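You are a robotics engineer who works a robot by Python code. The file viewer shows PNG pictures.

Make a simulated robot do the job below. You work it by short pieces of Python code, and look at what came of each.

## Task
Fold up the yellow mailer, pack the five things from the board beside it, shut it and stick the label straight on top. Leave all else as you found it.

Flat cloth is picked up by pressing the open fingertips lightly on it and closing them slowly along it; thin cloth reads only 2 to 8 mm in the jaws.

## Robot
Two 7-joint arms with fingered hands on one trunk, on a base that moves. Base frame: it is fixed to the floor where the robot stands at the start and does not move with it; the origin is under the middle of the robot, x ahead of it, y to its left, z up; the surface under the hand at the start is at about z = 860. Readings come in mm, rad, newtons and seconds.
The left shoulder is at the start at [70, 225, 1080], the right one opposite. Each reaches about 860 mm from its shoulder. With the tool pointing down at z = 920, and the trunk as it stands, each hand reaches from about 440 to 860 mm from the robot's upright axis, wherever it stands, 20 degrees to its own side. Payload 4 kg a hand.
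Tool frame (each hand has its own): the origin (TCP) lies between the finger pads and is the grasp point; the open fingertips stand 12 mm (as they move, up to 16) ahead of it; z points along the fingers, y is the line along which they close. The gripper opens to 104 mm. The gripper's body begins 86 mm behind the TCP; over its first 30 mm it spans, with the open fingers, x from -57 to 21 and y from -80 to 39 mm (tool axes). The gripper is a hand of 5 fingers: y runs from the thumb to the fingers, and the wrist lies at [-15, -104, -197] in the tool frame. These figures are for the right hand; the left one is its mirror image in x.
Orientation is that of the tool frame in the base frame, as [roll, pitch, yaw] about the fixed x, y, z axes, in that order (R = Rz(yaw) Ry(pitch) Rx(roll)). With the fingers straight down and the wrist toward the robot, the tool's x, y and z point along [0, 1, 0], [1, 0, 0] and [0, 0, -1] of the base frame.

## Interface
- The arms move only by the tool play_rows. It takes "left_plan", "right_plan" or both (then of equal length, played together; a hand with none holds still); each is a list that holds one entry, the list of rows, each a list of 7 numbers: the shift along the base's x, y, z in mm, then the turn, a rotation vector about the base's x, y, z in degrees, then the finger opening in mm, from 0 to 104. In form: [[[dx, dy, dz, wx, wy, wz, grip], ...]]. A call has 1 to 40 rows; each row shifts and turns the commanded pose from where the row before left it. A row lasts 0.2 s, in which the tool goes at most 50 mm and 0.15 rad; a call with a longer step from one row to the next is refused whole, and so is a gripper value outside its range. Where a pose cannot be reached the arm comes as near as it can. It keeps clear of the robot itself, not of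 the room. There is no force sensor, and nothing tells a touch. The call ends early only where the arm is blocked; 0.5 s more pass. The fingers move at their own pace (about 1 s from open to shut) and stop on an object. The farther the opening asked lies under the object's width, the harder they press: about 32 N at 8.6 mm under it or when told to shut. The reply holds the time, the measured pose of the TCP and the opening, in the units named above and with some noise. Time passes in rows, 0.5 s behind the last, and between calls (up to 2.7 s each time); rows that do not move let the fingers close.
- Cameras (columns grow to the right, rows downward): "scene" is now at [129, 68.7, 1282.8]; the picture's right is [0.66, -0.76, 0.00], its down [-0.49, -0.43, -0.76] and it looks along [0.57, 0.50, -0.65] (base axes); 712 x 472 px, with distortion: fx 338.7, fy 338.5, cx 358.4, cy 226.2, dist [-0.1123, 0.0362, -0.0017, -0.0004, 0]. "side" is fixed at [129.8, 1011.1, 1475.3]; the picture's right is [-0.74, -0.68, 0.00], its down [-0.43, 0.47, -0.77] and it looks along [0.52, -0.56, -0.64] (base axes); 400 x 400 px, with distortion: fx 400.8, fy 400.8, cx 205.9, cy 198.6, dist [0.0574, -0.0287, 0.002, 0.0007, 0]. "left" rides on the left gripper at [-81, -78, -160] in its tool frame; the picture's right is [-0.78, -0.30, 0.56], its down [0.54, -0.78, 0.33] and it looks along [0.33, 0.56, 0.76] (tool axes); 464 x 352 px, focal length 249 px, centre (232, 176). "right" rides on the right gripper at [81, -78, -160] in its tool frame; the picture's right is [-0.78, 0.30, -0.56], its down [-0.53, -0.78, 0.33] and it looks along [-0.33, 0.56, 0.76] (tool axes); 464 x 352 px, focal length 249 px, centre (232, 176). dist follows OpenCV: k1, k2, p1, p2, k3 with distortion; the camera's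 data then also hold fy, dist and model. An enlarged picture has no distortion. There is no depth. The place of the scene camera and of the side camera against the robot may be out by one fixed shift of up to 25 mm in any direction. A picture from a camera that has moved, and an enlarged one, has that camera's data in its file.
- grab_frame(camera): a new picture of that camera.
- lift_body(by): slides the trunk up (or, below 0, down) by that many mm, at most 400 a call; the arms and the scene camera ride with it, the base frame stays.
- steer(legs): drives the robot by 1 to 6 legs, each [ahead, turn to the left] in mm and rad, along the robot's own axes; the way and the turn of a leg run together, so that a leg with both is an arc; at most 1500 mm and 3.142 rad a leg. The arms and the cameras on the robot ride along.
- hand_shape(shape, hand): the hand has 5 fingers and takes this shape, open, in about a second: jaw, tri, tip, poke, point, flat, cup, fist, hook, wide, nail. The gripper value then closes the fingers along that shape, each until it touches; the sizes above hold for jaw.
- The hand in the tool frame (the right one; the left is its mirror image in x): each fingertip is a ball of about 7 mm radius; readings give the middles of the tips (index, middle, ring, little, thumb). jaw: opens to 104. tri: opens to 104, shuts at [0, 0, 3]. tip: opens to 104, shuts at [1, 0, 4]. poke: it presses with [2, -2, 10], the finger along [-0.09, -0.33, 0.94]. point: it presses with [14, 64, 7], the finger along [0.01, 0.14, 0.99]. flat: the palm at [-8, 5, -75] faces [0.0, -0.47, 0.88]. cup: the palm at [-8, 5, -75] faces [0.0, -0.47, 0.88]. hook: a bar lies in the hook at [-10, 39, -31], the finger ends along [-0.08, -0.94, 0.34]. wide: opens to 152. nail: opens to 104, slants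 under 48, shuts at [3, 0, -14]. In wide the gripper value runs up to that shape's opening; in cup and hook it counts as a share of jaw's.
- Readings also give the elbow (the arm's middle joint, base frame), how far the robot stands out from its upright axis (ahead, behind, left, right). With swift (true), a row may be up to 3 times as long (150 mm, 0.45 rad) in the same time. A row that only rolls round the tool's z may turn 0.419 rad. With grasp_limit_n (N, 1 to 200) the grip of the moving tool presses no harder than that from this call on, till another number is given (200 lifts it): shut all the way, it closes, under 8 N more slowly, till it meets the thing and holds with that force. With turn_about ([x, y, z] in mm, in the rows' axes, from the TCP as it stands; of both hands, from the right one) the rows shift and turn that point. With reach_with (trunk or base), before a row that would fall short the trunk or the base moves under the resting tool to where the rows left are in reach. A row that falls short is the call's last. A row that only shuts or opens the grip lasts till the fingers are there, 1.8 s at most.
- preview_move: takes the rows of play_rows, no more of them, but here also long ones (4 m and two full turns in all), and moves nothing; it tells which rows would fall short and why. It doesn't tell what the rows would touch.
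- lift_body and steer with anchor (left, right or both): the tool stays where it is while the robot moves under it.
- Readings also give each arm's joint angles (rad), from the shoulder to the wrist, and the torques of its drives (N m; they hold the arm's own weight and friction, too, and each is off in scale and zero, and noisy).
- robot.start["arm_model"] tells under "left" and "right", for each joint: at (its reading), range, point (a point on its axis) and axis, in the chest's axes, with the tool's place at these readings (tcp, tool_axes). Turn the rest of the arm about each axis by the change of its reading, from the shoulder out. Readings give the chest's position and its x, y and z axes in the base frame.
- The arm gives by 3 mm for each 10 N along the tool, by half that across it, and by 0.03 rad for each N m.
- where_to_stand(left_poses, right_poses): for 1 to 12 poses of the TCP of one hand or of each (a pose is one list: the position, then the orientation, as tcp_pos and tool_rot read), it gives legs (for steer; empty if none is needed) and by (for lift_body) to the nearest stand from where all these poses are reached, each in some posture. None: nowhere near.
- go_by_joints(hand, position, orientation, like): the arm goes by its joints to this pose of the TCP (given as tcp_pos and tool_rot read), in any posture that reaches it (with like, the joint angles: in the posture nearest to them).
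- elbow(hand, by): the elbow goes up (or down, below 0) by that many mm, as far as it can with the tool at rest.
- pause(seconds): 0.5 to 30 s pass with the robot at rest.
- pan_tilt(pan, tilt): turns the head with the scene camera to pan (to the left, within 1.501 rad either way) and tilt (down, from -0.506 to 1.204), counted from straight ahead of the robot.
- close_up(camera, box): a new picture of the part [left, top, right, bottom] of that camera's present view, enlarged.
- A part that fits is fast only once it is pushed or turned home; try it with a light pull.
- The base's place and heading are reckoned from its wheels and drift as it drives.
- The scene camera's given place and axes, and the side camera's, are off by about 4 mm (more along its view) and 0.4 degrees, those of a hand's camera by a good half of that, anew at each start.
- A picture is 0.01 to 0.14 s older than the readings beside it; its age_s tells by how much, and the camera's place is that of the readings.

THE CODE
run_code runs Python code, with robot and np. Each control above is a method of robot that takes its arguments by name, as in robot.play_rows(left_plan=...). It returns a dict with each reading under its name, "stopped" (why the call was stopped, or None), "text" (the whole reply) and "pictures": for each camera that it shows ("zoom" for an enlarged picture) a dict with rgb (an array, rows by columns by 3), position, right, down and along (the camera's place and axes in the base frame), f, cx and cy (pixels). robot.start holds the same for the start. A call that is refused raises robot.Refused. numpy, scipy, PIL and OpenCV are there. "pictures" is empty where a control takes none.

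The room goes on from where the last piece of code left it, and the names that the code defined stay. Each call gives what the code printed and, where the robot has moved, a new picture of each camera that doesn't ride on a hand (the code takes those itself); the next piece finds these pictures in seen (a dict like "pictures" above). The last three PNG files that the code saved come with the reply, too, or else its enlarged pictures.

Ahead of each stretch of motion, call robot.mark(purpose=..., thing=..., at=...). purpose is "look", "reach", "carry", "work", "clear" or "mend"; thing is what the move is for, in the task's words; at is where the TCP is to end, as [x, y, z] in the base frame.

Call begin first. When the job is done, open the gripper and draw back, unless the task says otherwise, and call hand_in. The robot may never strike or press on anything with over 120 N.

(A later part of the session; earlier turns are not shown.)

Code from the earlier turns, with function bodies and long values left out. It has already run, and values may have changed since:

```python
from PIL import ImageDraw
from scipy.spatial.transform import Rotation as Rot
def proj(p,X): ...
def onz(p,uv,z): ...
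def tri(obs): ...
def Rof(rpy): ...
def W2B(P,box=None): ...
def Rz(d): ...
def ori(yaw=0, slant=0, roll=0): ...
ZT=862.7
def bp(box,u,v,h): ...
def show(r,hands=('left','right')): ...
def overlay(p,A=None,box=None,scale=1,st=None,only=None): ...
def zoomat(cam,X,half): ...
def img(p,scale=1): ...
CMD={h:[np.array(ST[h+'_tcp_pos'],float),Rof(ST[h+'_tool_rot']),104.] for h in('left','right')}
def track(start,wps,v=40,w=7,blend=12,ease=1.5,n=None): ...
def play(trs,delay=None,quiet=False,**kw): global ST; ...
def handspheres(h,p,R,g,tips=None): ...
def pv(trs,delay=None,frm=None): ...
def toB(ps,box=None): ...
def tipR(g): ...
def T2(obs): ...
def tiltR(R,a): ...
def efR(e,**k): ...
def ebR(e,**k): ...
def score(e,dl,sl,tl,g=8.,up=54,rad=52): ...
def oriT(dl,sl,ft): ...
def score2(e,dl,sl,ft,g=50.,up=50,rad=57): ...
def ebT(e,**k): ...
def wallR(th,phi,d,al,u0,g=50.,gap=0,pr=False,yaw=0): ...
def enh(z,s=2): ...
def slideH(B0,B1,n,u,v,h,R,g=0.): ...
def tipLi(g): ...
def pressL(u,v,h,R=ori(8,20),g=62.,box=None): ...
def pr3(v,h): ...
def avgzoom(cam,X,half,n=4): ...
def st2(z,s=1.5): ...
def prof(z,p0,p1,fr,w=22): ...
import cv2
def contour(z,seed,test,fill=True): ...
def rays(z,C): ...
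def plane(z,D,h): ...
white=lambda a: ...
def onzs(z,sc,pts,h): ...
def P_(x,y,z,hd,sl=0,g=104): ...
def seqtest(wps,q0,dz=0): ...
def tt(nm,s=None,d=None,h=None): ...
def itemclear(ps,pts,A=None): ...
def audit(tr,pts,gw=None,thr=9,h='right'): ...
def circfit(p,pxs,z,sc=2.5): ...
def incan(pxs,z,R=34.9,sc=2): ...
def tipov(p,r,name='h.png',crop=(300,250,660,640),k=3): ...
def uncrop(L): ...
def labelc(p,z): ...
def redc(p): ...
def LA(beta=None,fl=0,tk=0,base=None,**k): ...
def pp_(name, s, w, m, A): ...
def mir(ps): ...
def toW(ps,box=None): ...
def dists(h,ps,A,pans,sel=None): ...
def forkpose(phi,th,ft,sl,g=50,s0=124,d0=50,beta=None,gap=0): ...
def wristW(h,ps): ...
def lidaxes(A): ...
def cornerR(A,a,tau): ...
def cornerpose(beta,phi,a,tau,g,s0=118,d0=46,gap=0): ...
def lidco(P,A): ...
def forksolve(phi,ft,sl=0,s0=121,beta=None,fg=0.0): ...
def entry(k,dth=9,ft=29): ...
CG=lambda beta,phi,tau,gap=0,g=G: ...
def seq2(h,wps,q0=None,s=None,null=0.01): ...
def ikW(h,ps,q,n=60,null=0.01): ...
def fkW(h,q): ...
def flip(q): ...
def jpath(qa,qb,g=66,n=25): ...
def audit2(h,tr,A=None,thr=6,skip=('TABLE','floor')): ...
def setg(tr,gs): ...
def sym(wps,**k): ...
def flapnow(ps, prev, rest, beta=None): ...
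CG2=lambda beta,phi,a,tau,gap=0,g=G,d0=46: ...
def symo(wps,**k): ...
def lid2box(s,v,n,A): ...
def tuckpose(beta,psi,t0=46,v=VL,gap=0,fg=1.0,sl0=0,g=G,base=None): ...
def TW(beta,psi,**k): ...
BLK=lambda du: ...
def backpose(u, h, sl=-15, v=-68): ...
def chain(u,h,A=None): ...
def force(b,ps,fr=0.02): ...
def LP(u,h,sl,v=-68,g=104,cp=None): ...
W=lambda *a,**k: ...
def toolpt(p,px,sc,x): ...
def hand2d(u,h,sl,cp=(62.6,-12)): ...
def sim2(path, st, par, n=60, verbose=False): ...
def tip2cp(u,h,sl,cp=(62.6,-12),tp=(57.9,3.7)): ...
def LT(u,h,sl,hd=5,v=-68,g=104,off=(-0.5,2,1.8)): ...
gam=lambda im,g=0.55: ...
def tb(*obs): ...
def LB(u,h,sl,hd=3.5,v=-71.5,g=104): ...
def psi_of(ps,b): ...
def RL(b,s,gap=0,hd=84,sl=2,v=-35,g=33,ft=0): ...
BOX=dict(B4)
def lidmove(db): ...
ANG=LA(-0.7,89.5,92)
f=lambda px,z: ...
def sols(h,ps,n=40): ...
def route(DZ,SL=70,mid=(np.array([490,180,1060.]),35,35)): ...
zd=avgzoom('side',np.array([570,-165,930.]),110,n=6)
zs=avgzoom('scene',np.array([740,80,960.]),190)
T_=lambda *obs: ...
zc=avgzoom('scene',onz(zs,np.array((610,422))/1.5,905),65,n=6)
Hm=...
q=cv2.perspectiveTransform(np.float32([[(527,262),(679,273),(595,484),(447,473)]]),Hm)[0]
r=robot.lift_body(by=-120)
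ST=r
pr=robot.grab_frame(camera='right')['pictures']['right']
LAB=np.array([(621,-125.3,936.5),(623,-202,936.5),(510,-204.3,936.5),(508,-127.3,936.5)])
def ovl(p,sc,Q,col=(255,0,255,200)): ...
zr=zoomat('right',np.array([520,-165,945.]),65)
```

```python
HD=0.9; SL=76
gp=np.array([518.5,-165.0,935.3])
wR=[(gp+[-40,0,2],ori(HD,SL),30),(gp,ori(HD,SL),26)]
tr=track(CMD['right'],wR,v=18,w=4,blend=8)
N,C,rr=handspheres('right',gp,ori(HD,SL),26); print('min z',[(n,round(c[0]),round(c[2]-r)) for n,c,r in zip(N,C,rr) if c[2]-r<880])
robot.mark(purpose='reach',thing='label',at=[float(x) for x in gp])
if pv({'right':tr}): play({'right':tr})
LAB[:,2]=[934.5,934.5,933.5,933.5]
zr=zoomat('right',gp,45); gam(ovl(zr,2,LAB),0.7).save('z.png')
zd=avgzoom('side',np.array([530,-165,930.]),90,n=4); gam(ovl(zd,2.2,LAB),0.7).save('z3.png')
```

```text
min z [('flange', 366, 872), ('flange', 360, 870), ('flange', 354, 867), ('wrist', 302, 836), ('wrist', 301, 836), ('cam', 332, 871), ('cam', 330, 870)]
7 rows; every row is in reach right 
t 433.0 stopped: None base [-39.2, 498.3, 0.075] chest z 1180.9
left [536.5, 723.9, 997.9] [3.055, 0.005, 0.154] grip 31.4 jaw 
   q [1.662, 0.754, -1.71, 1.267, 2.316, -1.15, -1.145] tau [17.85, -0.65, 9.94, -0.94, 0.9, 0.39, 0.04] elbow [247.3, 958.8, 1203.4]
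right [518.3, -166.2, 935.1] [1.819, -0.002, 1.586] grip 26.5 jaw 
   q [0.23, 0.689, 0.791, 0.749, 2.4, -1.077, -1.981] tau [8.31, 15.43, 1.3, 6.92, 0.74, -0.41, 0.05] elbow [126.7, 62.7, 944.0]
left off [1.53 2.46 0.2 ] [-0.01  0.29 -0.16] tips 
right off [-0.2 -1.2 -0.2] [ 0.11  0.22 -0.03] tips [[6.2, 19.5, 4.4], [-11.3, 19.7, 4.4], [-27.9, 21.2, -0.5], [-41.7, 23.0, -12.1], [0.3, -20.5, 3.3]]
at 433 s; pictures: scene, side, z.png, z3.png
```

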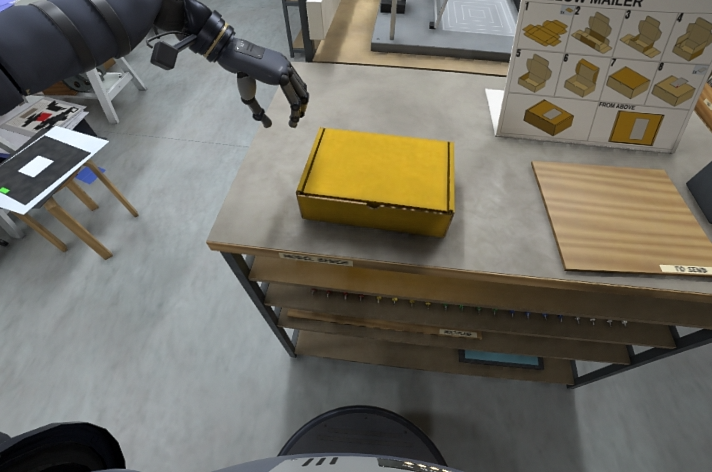

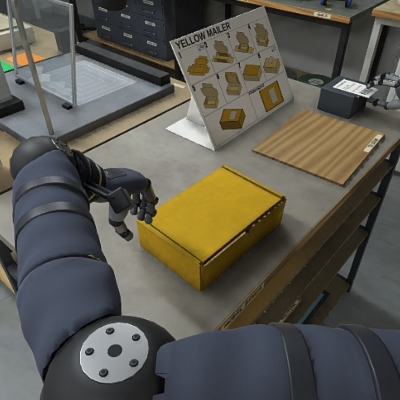

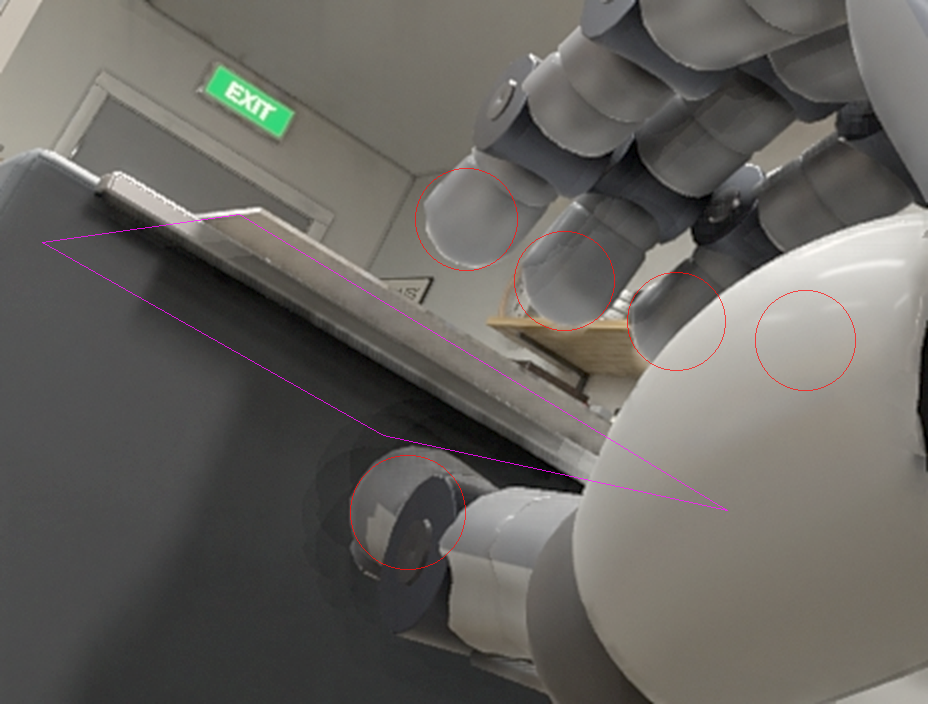

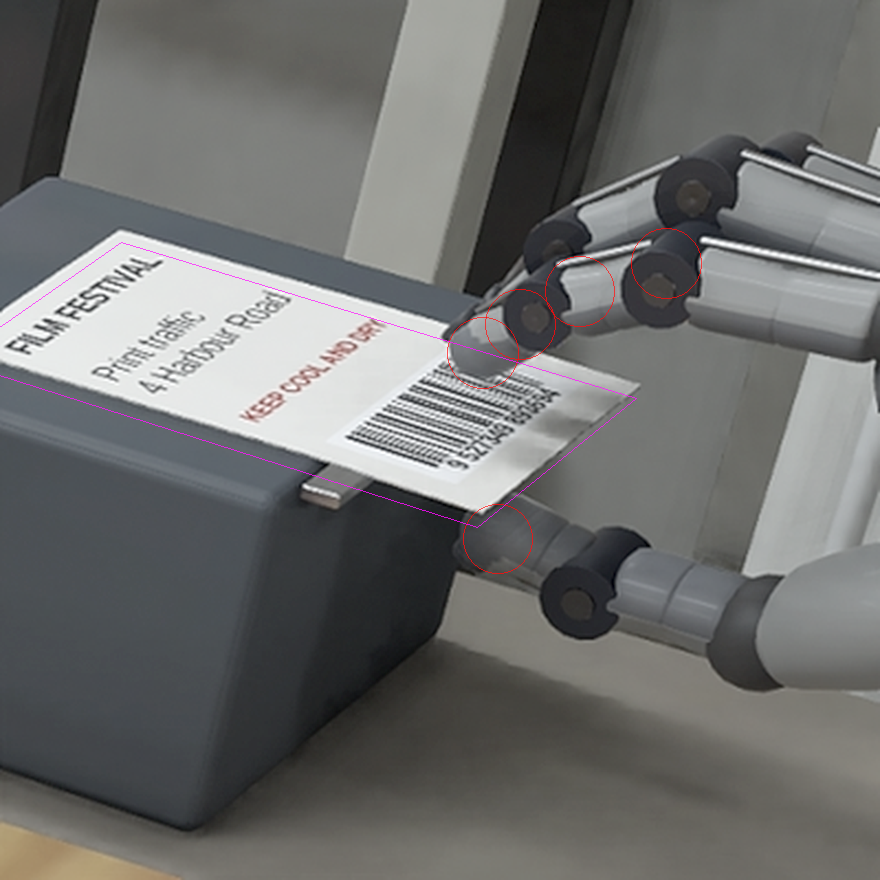

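```python
robot.mark(purpose='reach',thing='label',at=[float(x) for x in gp+[0.5,0,1.3]])
R_g=CMD['right'][1]; p1_=gp+[0.5,0,1.3]
tr=[(p1_,R_g,16.),(p1_,R_g,0.),(p1_,R_g,0.)]
play({'right':tr},grasp_limit_n=10)
zr=zoomat('right',gp,45); gam(ovl(zr,2,LAB),0.7).save('z.png')
zd=avgzoom('side',np.array([545,-165,930.]),100,n=4); gam(ovl(zd,2.2,LAB),0.7).save('z3.png')
```

```text
t 434.9 stopped: None base [-39.2, 498.3, 0.075] chest z 1180.9
left [536.1, 724.4, 997.9] [3.055, 0.005, 0.154] grip 31.4 jaw 
   q [1.662, 0.754, -1.71, 1.267, 2.316, -1.15, -1.145] tau [18.09, -0.29, 9.8, -0.6, 0.88, 0.43, 0.02] elbow [247.3, 958.8, 1203.4]
right [519.2, -166.3, 936.3] [1.817, -0.001, 1.587] grip 0.0 jaw 
   q [0.234, 0.693, 0.789, 0.747, 2.398, -1.077, -1.979] tau [7.99, 14.97, 0.88, 5.26, 0.39, -0.15, -0.05] elbow [126.6, 63.5, 945.8]
left off [1.13 2.96 0.2 ] [-0.01  0.29 -0.16] tips 
right off [ 0.2 -1.3 -0.3] [0.06 0.11 0.03] tips [[6.5, 4.2, 4.3], [-10.5, 4.8, 3.5], [-27.6, 3.6, -0.4], [-42.2, 1.9, -11.8], [0.4, -8.2, 3.0]]
at 435 s; pictures: scene, side, z.png, z3.png
```

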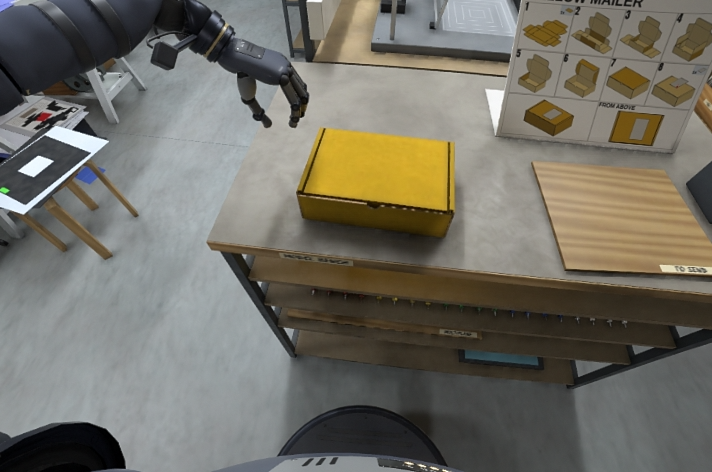

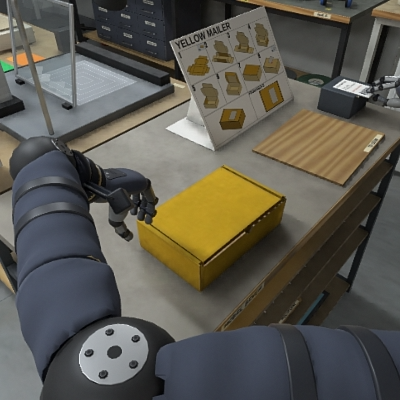

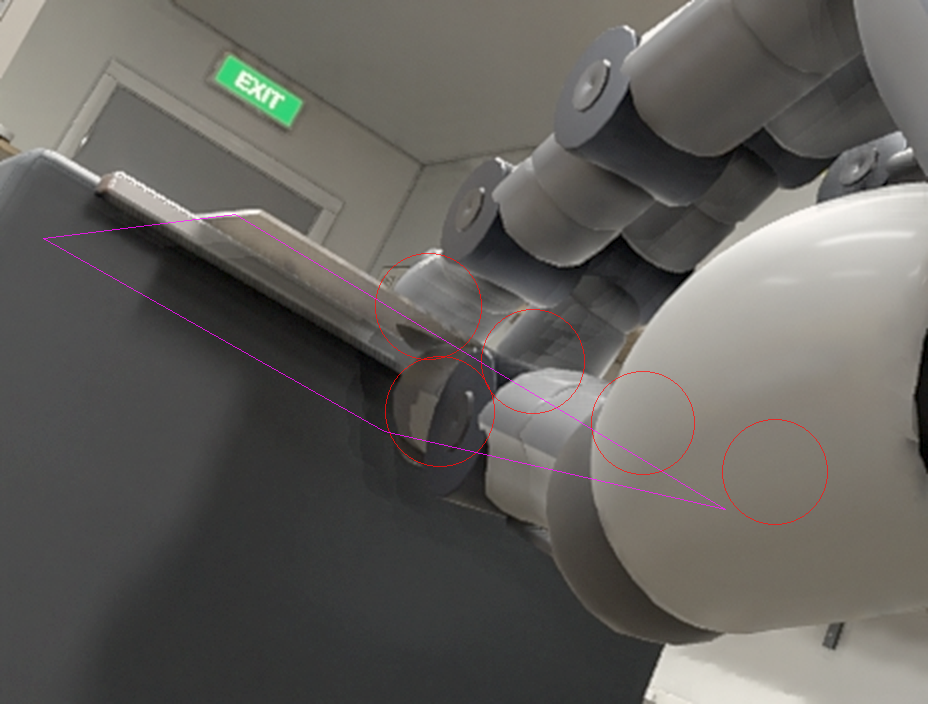

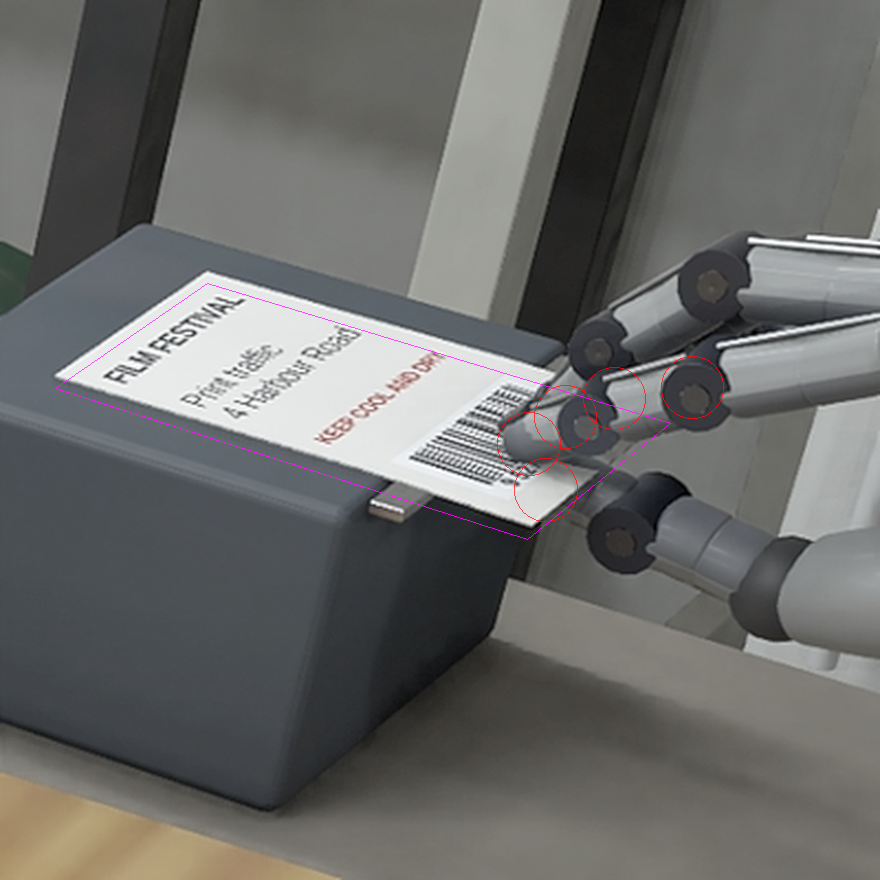

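```python
wR=[(p1_+[-10,0,8],R_g,0.,4),(p1_+[-28,0,55],R_g,0.,10)]
tr=track(CMD['right'],wR,v=8,w=4,blend=4)
robot.mark(purpose='carry',thing='label',at=[float(x) for x in bp(BOX,-47,-20,104)])
if pv({'right':tr}): play({'right':tr})
pr=robot.grab_frame(camera='right')['pictures']['right']; gam(ovl(pr,2,LAB),0.7).save('z.png')
zd=avgzoom('side',np.array([545,-165,950.]),110,n=4); gam(ovl(zd,2.2,LAB),0.7).save('z3.png')
```

```text
10 rows; every row is in reach right 
t 437.3 stopped: None base [-39.2, 498.3, 0.075] chest z 1180.2
left [536.3, 723.6, 998.0] [3.055, 0.005, 0.154] grip 31.4 jaw 
   q [1.662, 0.754, -1.71, 1.269, 2.316, -1.15, -1.143] tau [17.62, -0.87, 10.0, -0.81, 0.79, 0.45, 0.1] elbow [247.3, 958.8, 1203.4]
right [490.4, -165.7, 988.7] [1.817, 0.0, 1.587] grip 0.0 jaw 
   q [0.056, 0.689, 0.843, 1.049, 2.417, -0.934, -1.805] tau [7.05, 15.92, 2.39, 6.28, 0.84, -0.41, -0.02] elbow [80.3, 58.8, 936.3]
left off [1.33 2.16 0.3 ] [-0.01  0.29 -0.16] tips 
right off [-0.6 -0.7 -2.9] [-0.    0.11  0.03] tips [[5.2, 2.8, 3.0], [-10.5, 4.8, 3.5], [-26.3, 2.6, 0.1], [-42.2, 1.9, -11.8], [0.0, -6.0, 3.6]]
at 437 s; pictures: scene, side, z.png, z3.png
```

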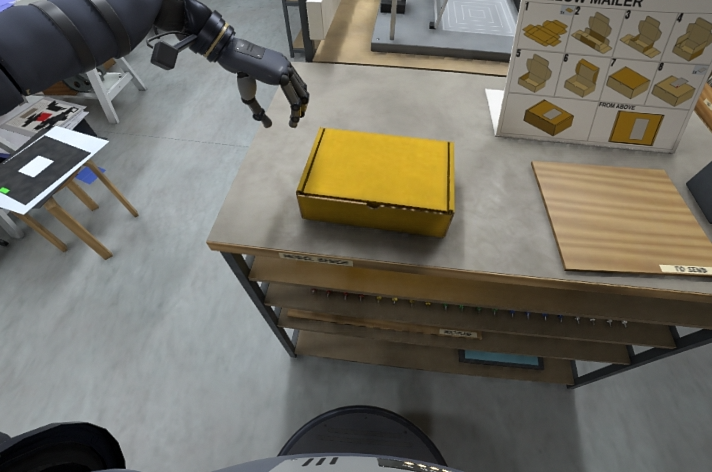

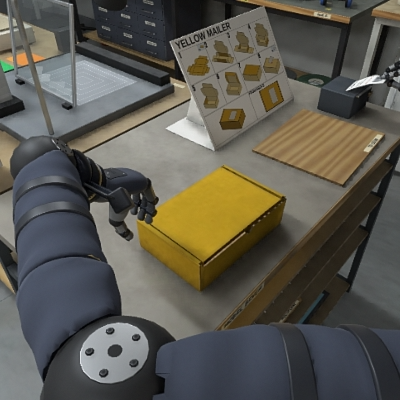

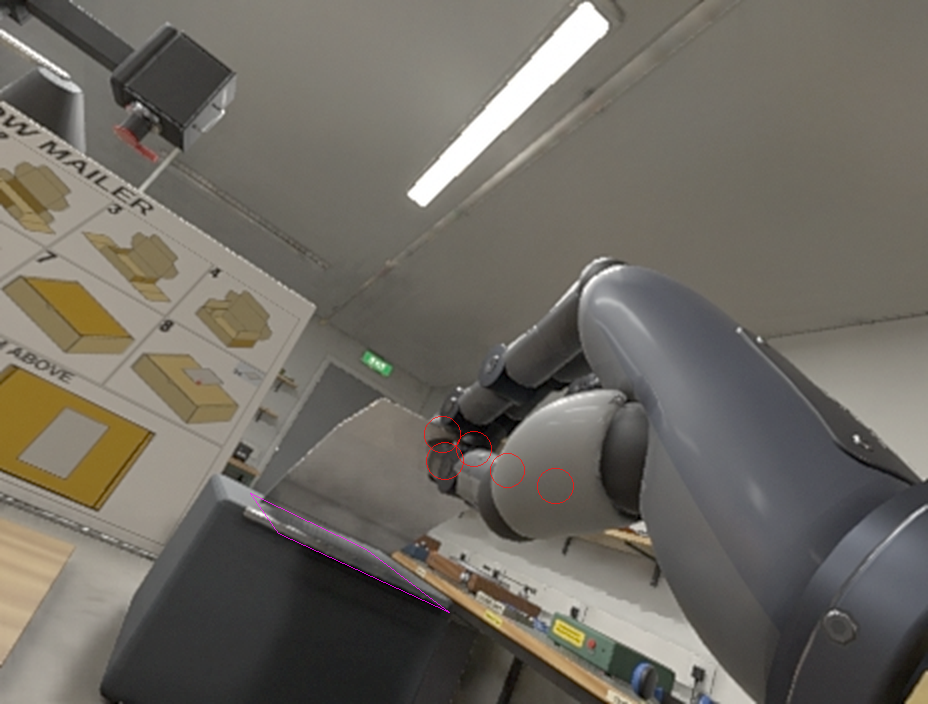

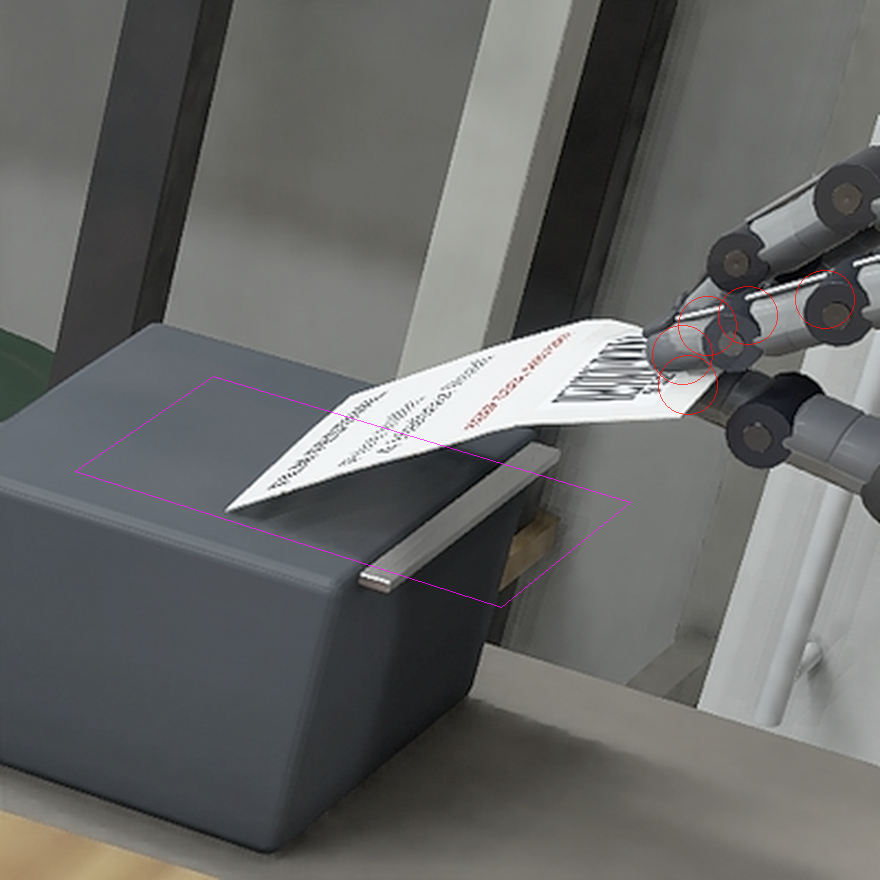

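```python
yb=np.degrees(BOX['yaw'])
car=[(np.array([487,-150,1022.]),R_g,0.),(np.array([490,200,1030.]),ori(0,SL),0.),(bp(BOX,-40,-20,158),ori(yb,SL),0.)]
aft=[(bp(BOX,-40,-20,125),ori(yb,SL),0.),(bp(BOX,-47,-20,102),ori(yb,SL-5),0.),(bp(BOX,-47,-20,95),ori(yb,60),0.),(bp(BOX,-120,-25,100),ori(yb,60),20.)]
tr=track(CMD['right'],car,v=40,w=6,blend=20); pv({'right':tr})
pv({'right':track(CMD['right'],car+aft,v=40,w=6,blend=5)})
q=seq2('right',[(str(i),w) for i,w in enumerate(car+aft)])
```

```text
20 rows; every row is in reach right 
25 rows; every row is in reach right 
  0 [ 0.22  0.54  1.07  1.23  1.95 -1.03 -1.53] 0.0 0.68 [123. 100. 915.]
  1 [-0.18  0.01  0.4   2.21  1.44 -0.26 -1.23] 0.0 0.3 [ -0. 265. 852.]
  2 [-0.12 -0.24 -0.57  1.96  1.18  0.49 -1.68] 0.0 0.06 [ 12. 368. 863.]
  3 [ 0.01 -0.02 -0.74  1.89  1.33  0.77 -1.65] 0.0 0.25 [ 58. 300. 851.]
  4 [ 0.03  0.04 -0.81  1.9   1.48  0.86 -1.73] 0.0 0.41 [ 65. 283. 850.]
  5 [ 0.09  0.05 -0.85  1.99  1.84  0.99 -2.02] 0.0 0.44 [ 85. 280. 852.]
  6 [-0.01  0.12 -1.    2.14  1.72  1.12 -2.03] 0.0 0.37 [ 49. 257. 850.]
at 437 s; pictures: scene, side
```

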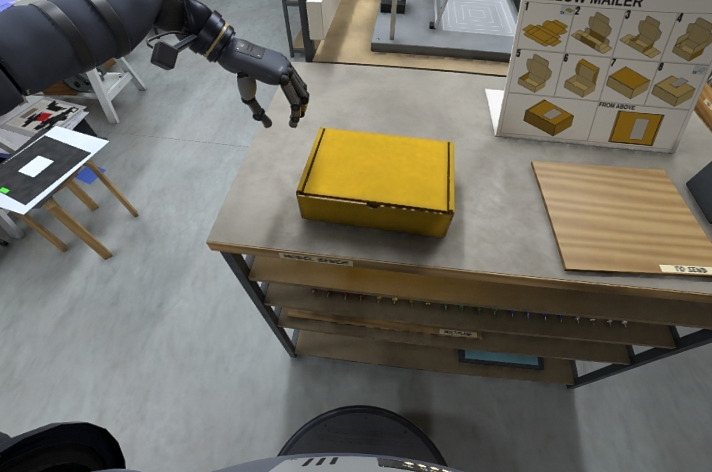

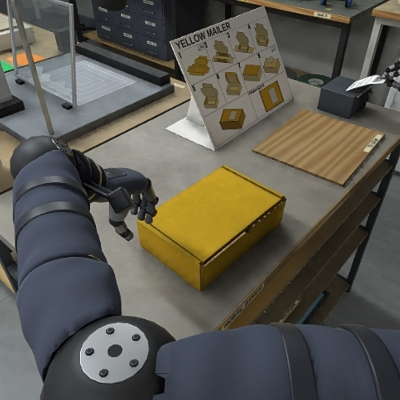

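```python
zs0=avgzoom('scene',bp(BOX,0,0,60),110,n=6); zd0=avgzoom('side',bp(BOX,0,0,60),170,n=6)
gam(overlay(zs0,ANG,BOX,1.5,None,only=['lid']),0.8).save('z2.png')
robot.mark(purpose='carry',thing='label',at=[float(x) for x in bp(BOX,-47,-20,104)])
tr=track(CMD['right'],car,v=38,w=6,blend=20,ease=3); play({'right':tr})
zs=avgzoom('scene',bp(BOX,0,-20,110),110,n=4); gam(overlay(zs,ANG,BOX,1.5,ST,only=['lid']),0.8).save('z.png')
zd=avgzoom('side',bp(BOX,0,-20,110),130,n=4); gam(overlay(zd,ANG,BOX,2.2,ST,only=['lid']),0.8).save('z3.png')
```

```text
t 442.2 stopped: None base [-39.2, 498.3, 0.075] chest z 1179.2
left [536.3, 723.6, 998.1] [3.055, 0.005, 0.154] grip 31.4 jaw 
   q [1.663, 0.754, -1.709, 1.269, 2.316, -1.152, -1.143] tau [17.92, -0.77, 10.01, -0.89, 0.87, 0.41, 0.04] elbow [243.6, 958.1, 1200.3]
right [480.6, 528.3, 1019.1] [1.816, -0.003, 1.555] grip 0.0 jaw 
   q [0.176, 0.098, -0.883, 1.963, 1.58, 0.955, -1.815] tau [9.57, -4.05, 0.66, 6.35, -0.88, -0.4, 0.01] elbow [110.9, 269.3, 857.9]
left off [1.33 2.16 0.4 ] [-0.01  0.29 -0.16] tips 
right off [-0.92  0.94 -1.6 ] [0.17 0.05 0.11] tips [[7.3, 1.8, 4.2], [-11.0, 4.4, 3.6], [-26.3, 2.6, 0.1], [-42.2, 1.9, -11.8], [0.8, -8.1, 3.6]]
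at 442 s; pictures: scene, side, z2.png, z.png, z3.png
```

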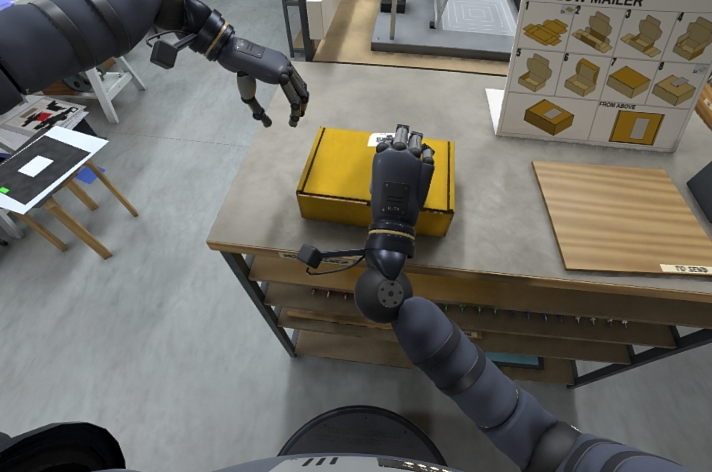

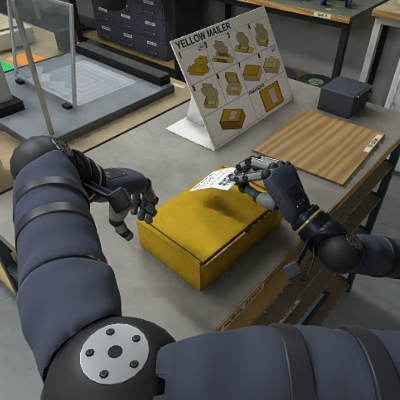

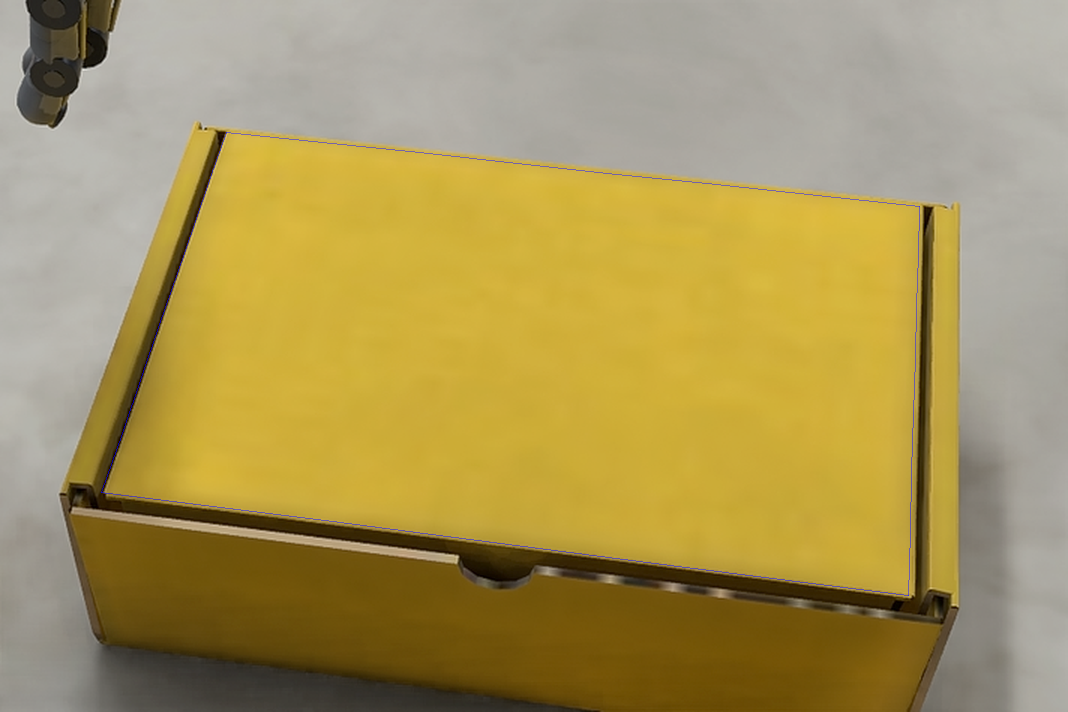

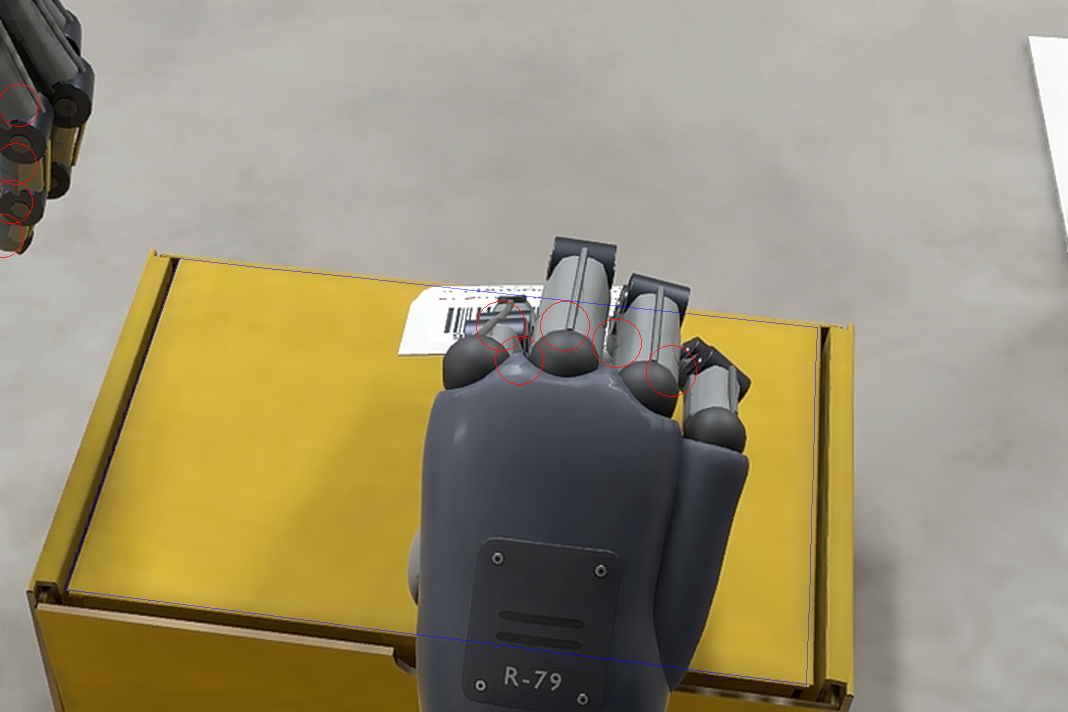

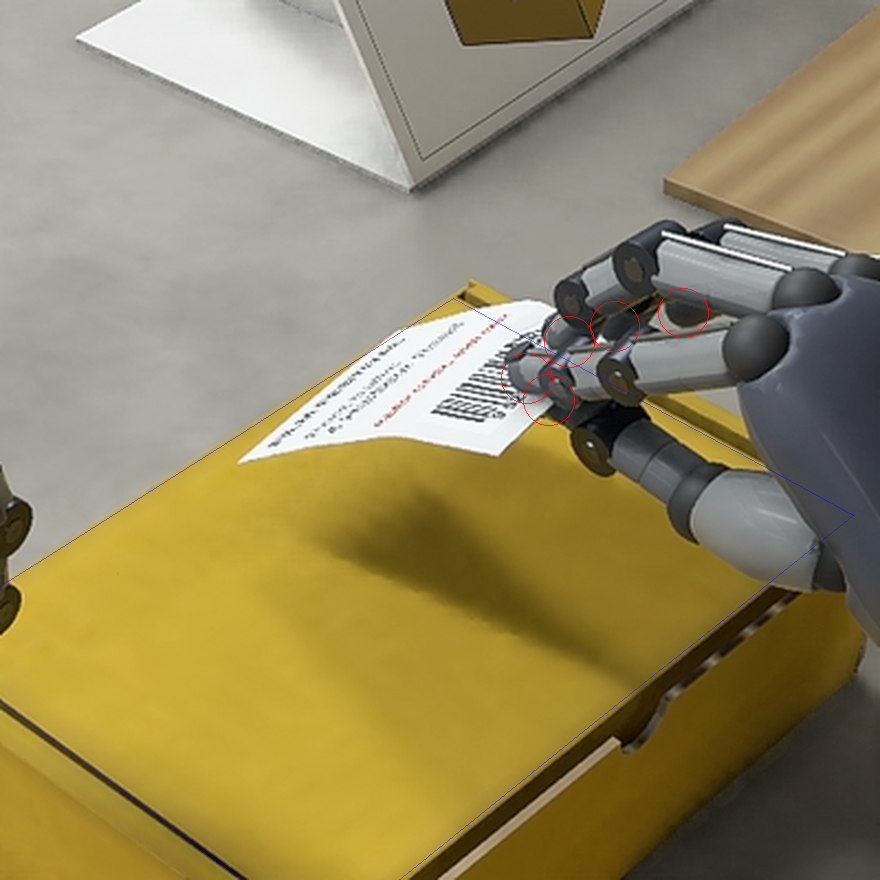

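```python
Xc=bp(BOX,0,-20,135)
zr=avgzoom('right',Xc,75); gam(img(zr,2),0.7).save('z.png')
zl=avgzoom('left',Xc,80); gam(img(zl,2),0.8).save('z2.png')
zd=avgzoom('side',Xc,75,n=6); gam(img(zd,2.2),0.9).save('z3.png')
```

```text
at 442 s; pictures: z.png, z2.png, z3.png
```

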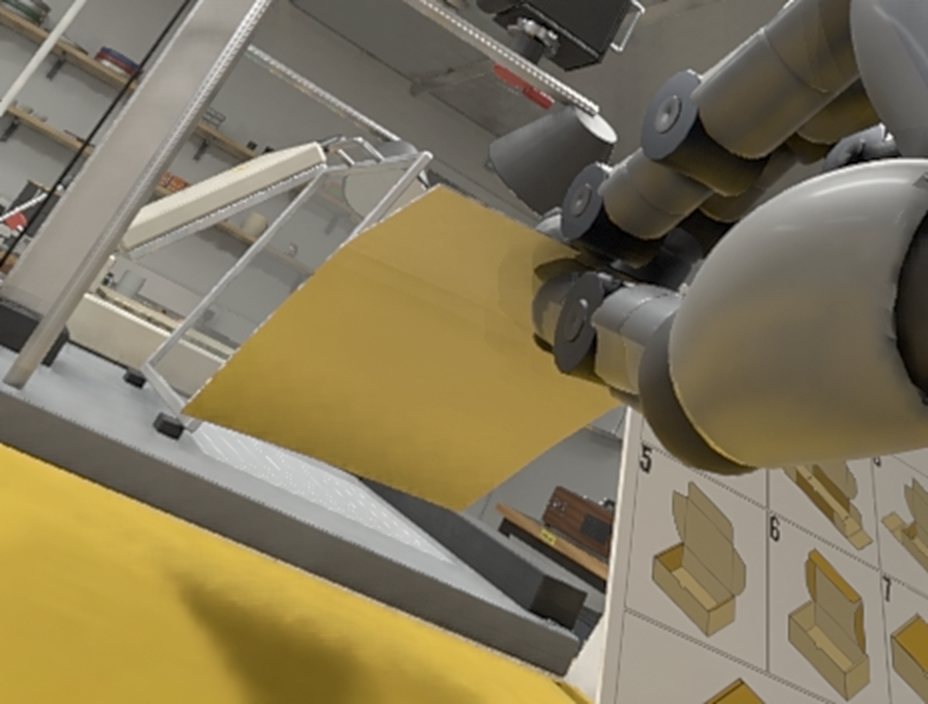

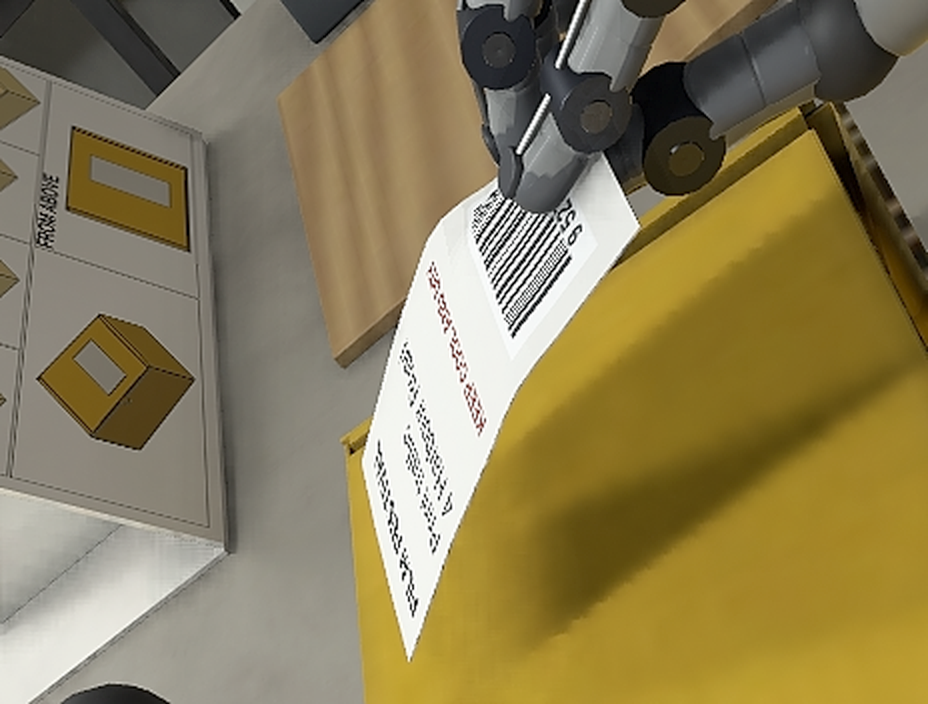

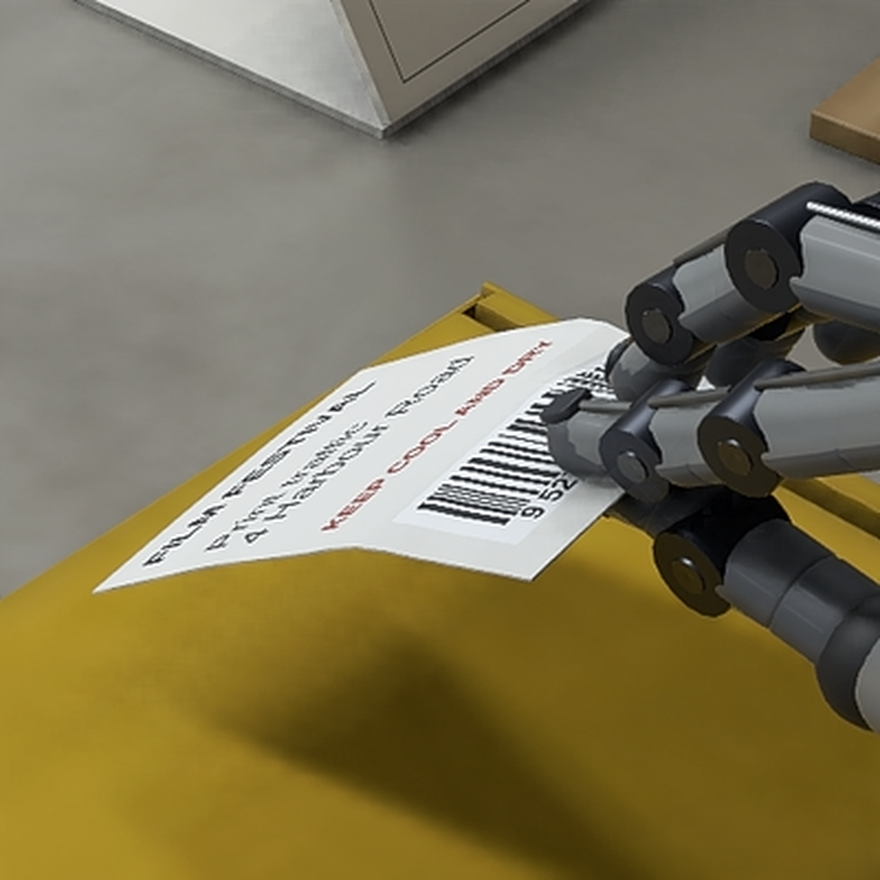

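```python
def TB(*obs):
    X,e=T_(*obs); return (W2B(X,BOX)-[0,0,ZT]).round(1),np.round(e,1)
pts={'FL':((zr,(183,412),2),(zl,(409,660),2),(zd,(94,592),2.2)),'FR':((zr,(459,511),2),(zl,(362,462),2),(zd,(360,371),2.2)),'NL':((zr,(441,184),2),(zl,(640,227),2),(zd,(531,579),2.2)),
'KL':((zr,(343,245),2),(zl,(517,392),2),(zd,(357,547),2.2)),'KR':((zl,(441,220),2),(zd,(583,319),2.2))}
Q={}
for k,o in pts.items():
    Q[k]=TB(*o)[0]; print(k,TB(*o),TB(*o[:2])[0],TB(o[0],o[-1])[0])
print('TCP',W2B(np.array(ST['right_tcp_pos']),BOX)-[0,0,ZT])
w=Q['FL']-Q['FR']; print('far edge',w,np.linalg.norm(w),'yaw',np.degrees(np.arctan2(-w[0],w[1])),'roll',np.degrees(np.arctan2(w[2],w[1])))
w=Q['KL']-Q['KR']; print('kink',w,np.linalg.norm(w),'yaw',np.degrees(np.arctan2(-w[0],w[1])),'roll',np.degrees(np.arctan2(w[2],w[1])))
for a,b in(('NL','KL'),('KL','FL')): w=Q[b]-Q[a]; print(a,b,w,np.linalg.norm(w))
f=lambda px:(W2B(onz(zs0,np.array(px)/1.5,ZT+73.5),BOX)-[0,0,ZT]).round(1)
print([f(px) for px in((227,130),(923,204),(914,597),(105,493))],[f(px) for px in((197,123),(959,204),(958,606),(61,494))])
```

```text
FL (array([49.9, 17. , 97.5]), array([0.2, 0.6, 0.7])) [50.6 17.  97.6] [48.8 17.3 97.8]
FR (array([ 54.9, -58.8, 103.6]), array([0.1, 0.7, 0.7])) [ 55.6 -59.1 103.7] [ 54.  -58.3 103.6]
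NL (array([-49.7,  15.9, 153.6]), array([0.3, 0.2, 0.1])) [-49.7  16.  153.7] [-49.7  16.  153.5]
KL (array([-13.2,  17.2, 141.2]), array([0.3, 0.3, 0.5])) [-12.9  17.3 141.3] [-13.7  17.3 141.2]
KR (array([ -4.7, -50.6, 147.5]), array([0.4, 0.4])) [ -4.7 -50.6 147.5] [ -4.7 -50.6 147.5]
TCP [-40.94 -19.07 156.4 ]
far edge [-5.  75.8 -6.1] 76.20925140689941 yaw 3.773937692335383 roll -4.6009589055248545
kink [-8.5 67.8 -6.3] 68.62055085759658 yaw 7.145817139243382 roll -5.3087003547729275
NL KL [ 36.5   1.3 -12.4] 38.57071427910041
KL FL [ 63.1  -0.2 -43.7] 76.75506497945265
[array([ 81.1, 117.4,  73.5]), array([  81.7, -118.8,   73.5]), array([ -85.8, -118.9,   73.5]), array([-85.8, 115.8,  73.5])] [array([ 83.1, 128.5,  73.5]), array([  83.6, -130.6,   73.5]), array([ -87. , -131.1,   73.5]), array([-88.3, 128.5,  73.5])]
at 442 s; pictures: none, as the robot has not moved
```

```python
msR=toB((np.array(ST['right_tcp_pos']),Rof(ST['right_tool_rot']),0.))
w=Q['FL']-Q['FR']; w/=np.linalg.norm(w); tgt=Rz(0.15)@np.array([0,1.,0]); a=np.cross(w,tgt); Rc=Rot.from_rotvec(a/np.linalg.norm(a)*np.arcsin(np.linalg.norm(a))).as_matrix()
QT={k:msR[1].T@(v-msR[0]) for k,v in Q.items()}      # label corners in the tool frame
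Fm=(QT['FL']+QT['FR'])/2; R1=Rc@msR[1]
p1B=np.array([56,-21,81.])-R1@Fm; print(p1B,{k:(p1B+R1@v).round(1) for k,v in QT.items()})
offR_=np.array(ST['right_tcp_pos'])-CMD['right'][0]; dR=CMD['right'][1]@Rof(ST['right_tool_rot']).T
ps=toW((p1B,R1,0.)); w1=(ps[0]-[-0.5,0.5,0.5],dR@ps[1],0.)
tr=track(CMD['right'],[w1],v=8,w=2.5,blend=0)
robot.mark(purpose='carry',thing='label',at=[float(x) for x in w1[0]])
if pv({'right':tr}): play({'right':tr})
Xc=bp(BOX,5,-20,108)
zr=avgzoom('right',Xc,75); gam(img(zr,2),0.7).save('z.png')
zl=avgzoom('left',Xc,80); gam(img(zl,2),0.8).save('z2.png')
zd=avgzoom('side',Xc,75,n=6); gam(img(zd,2.2),0.9).save('z3.png')
```

```text
[-37.17 -17.77 137.07] {'FL': array([55.9, 17.1, 81. ]), 'FR': array([ 56.1, -59.1,  81. ]), 'NL': array([-43.7,  17.8, 137.1]), 'KL': array([ -7.2,  17.8, 124.7]), 'KR': array([ -3. , -50.7, 125.6])}
5 rows; every row is in reach right 
t 443.4 stopped: None base [-39.2, 498.3, 0.075] chest z 1179.2
left [536.2, 723.6, 998.0] [3.055, 0.005, 0.154] grip 31.4 jaw 
   q [1.663, 0.754, -1.709, 1.269, 2.316, -1.152, -1.143] tau [18.17, -0.5, 9.83, -0.87, 0.86, 0.4, 0.03] elbow [243.6, 958.1, 1200.3]
right [484.5, 527.0, 998.7] [1.824, -0.076, 1.487] grip 0.0 jaw 
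   q [0.166, 0.047, -0.89, 1.862, 1.48, 1.044, -1.686] tau [9.6, -4.83, 0.31, 6.53, -0.98, -0.19, -0.06] elbow [105.8, 285.1, 853.4]
left off [1.23 2.16 0.3 ] [-0.01  0.29 -0.16] tips 
right off [-0.39 -2.03 -0.57] [-0.21  0.39 -0.14] tips [[5.6, 1.9, 3.6], [-11.0, 4.4, 3.6], [-26.3, 2.6, 0.1], [-42.2, 1.9, -11.8], [0.8, -8.1, 3.6]]
at 443 s; pictures: scene, side, z.png, z2.png, z3.png
```

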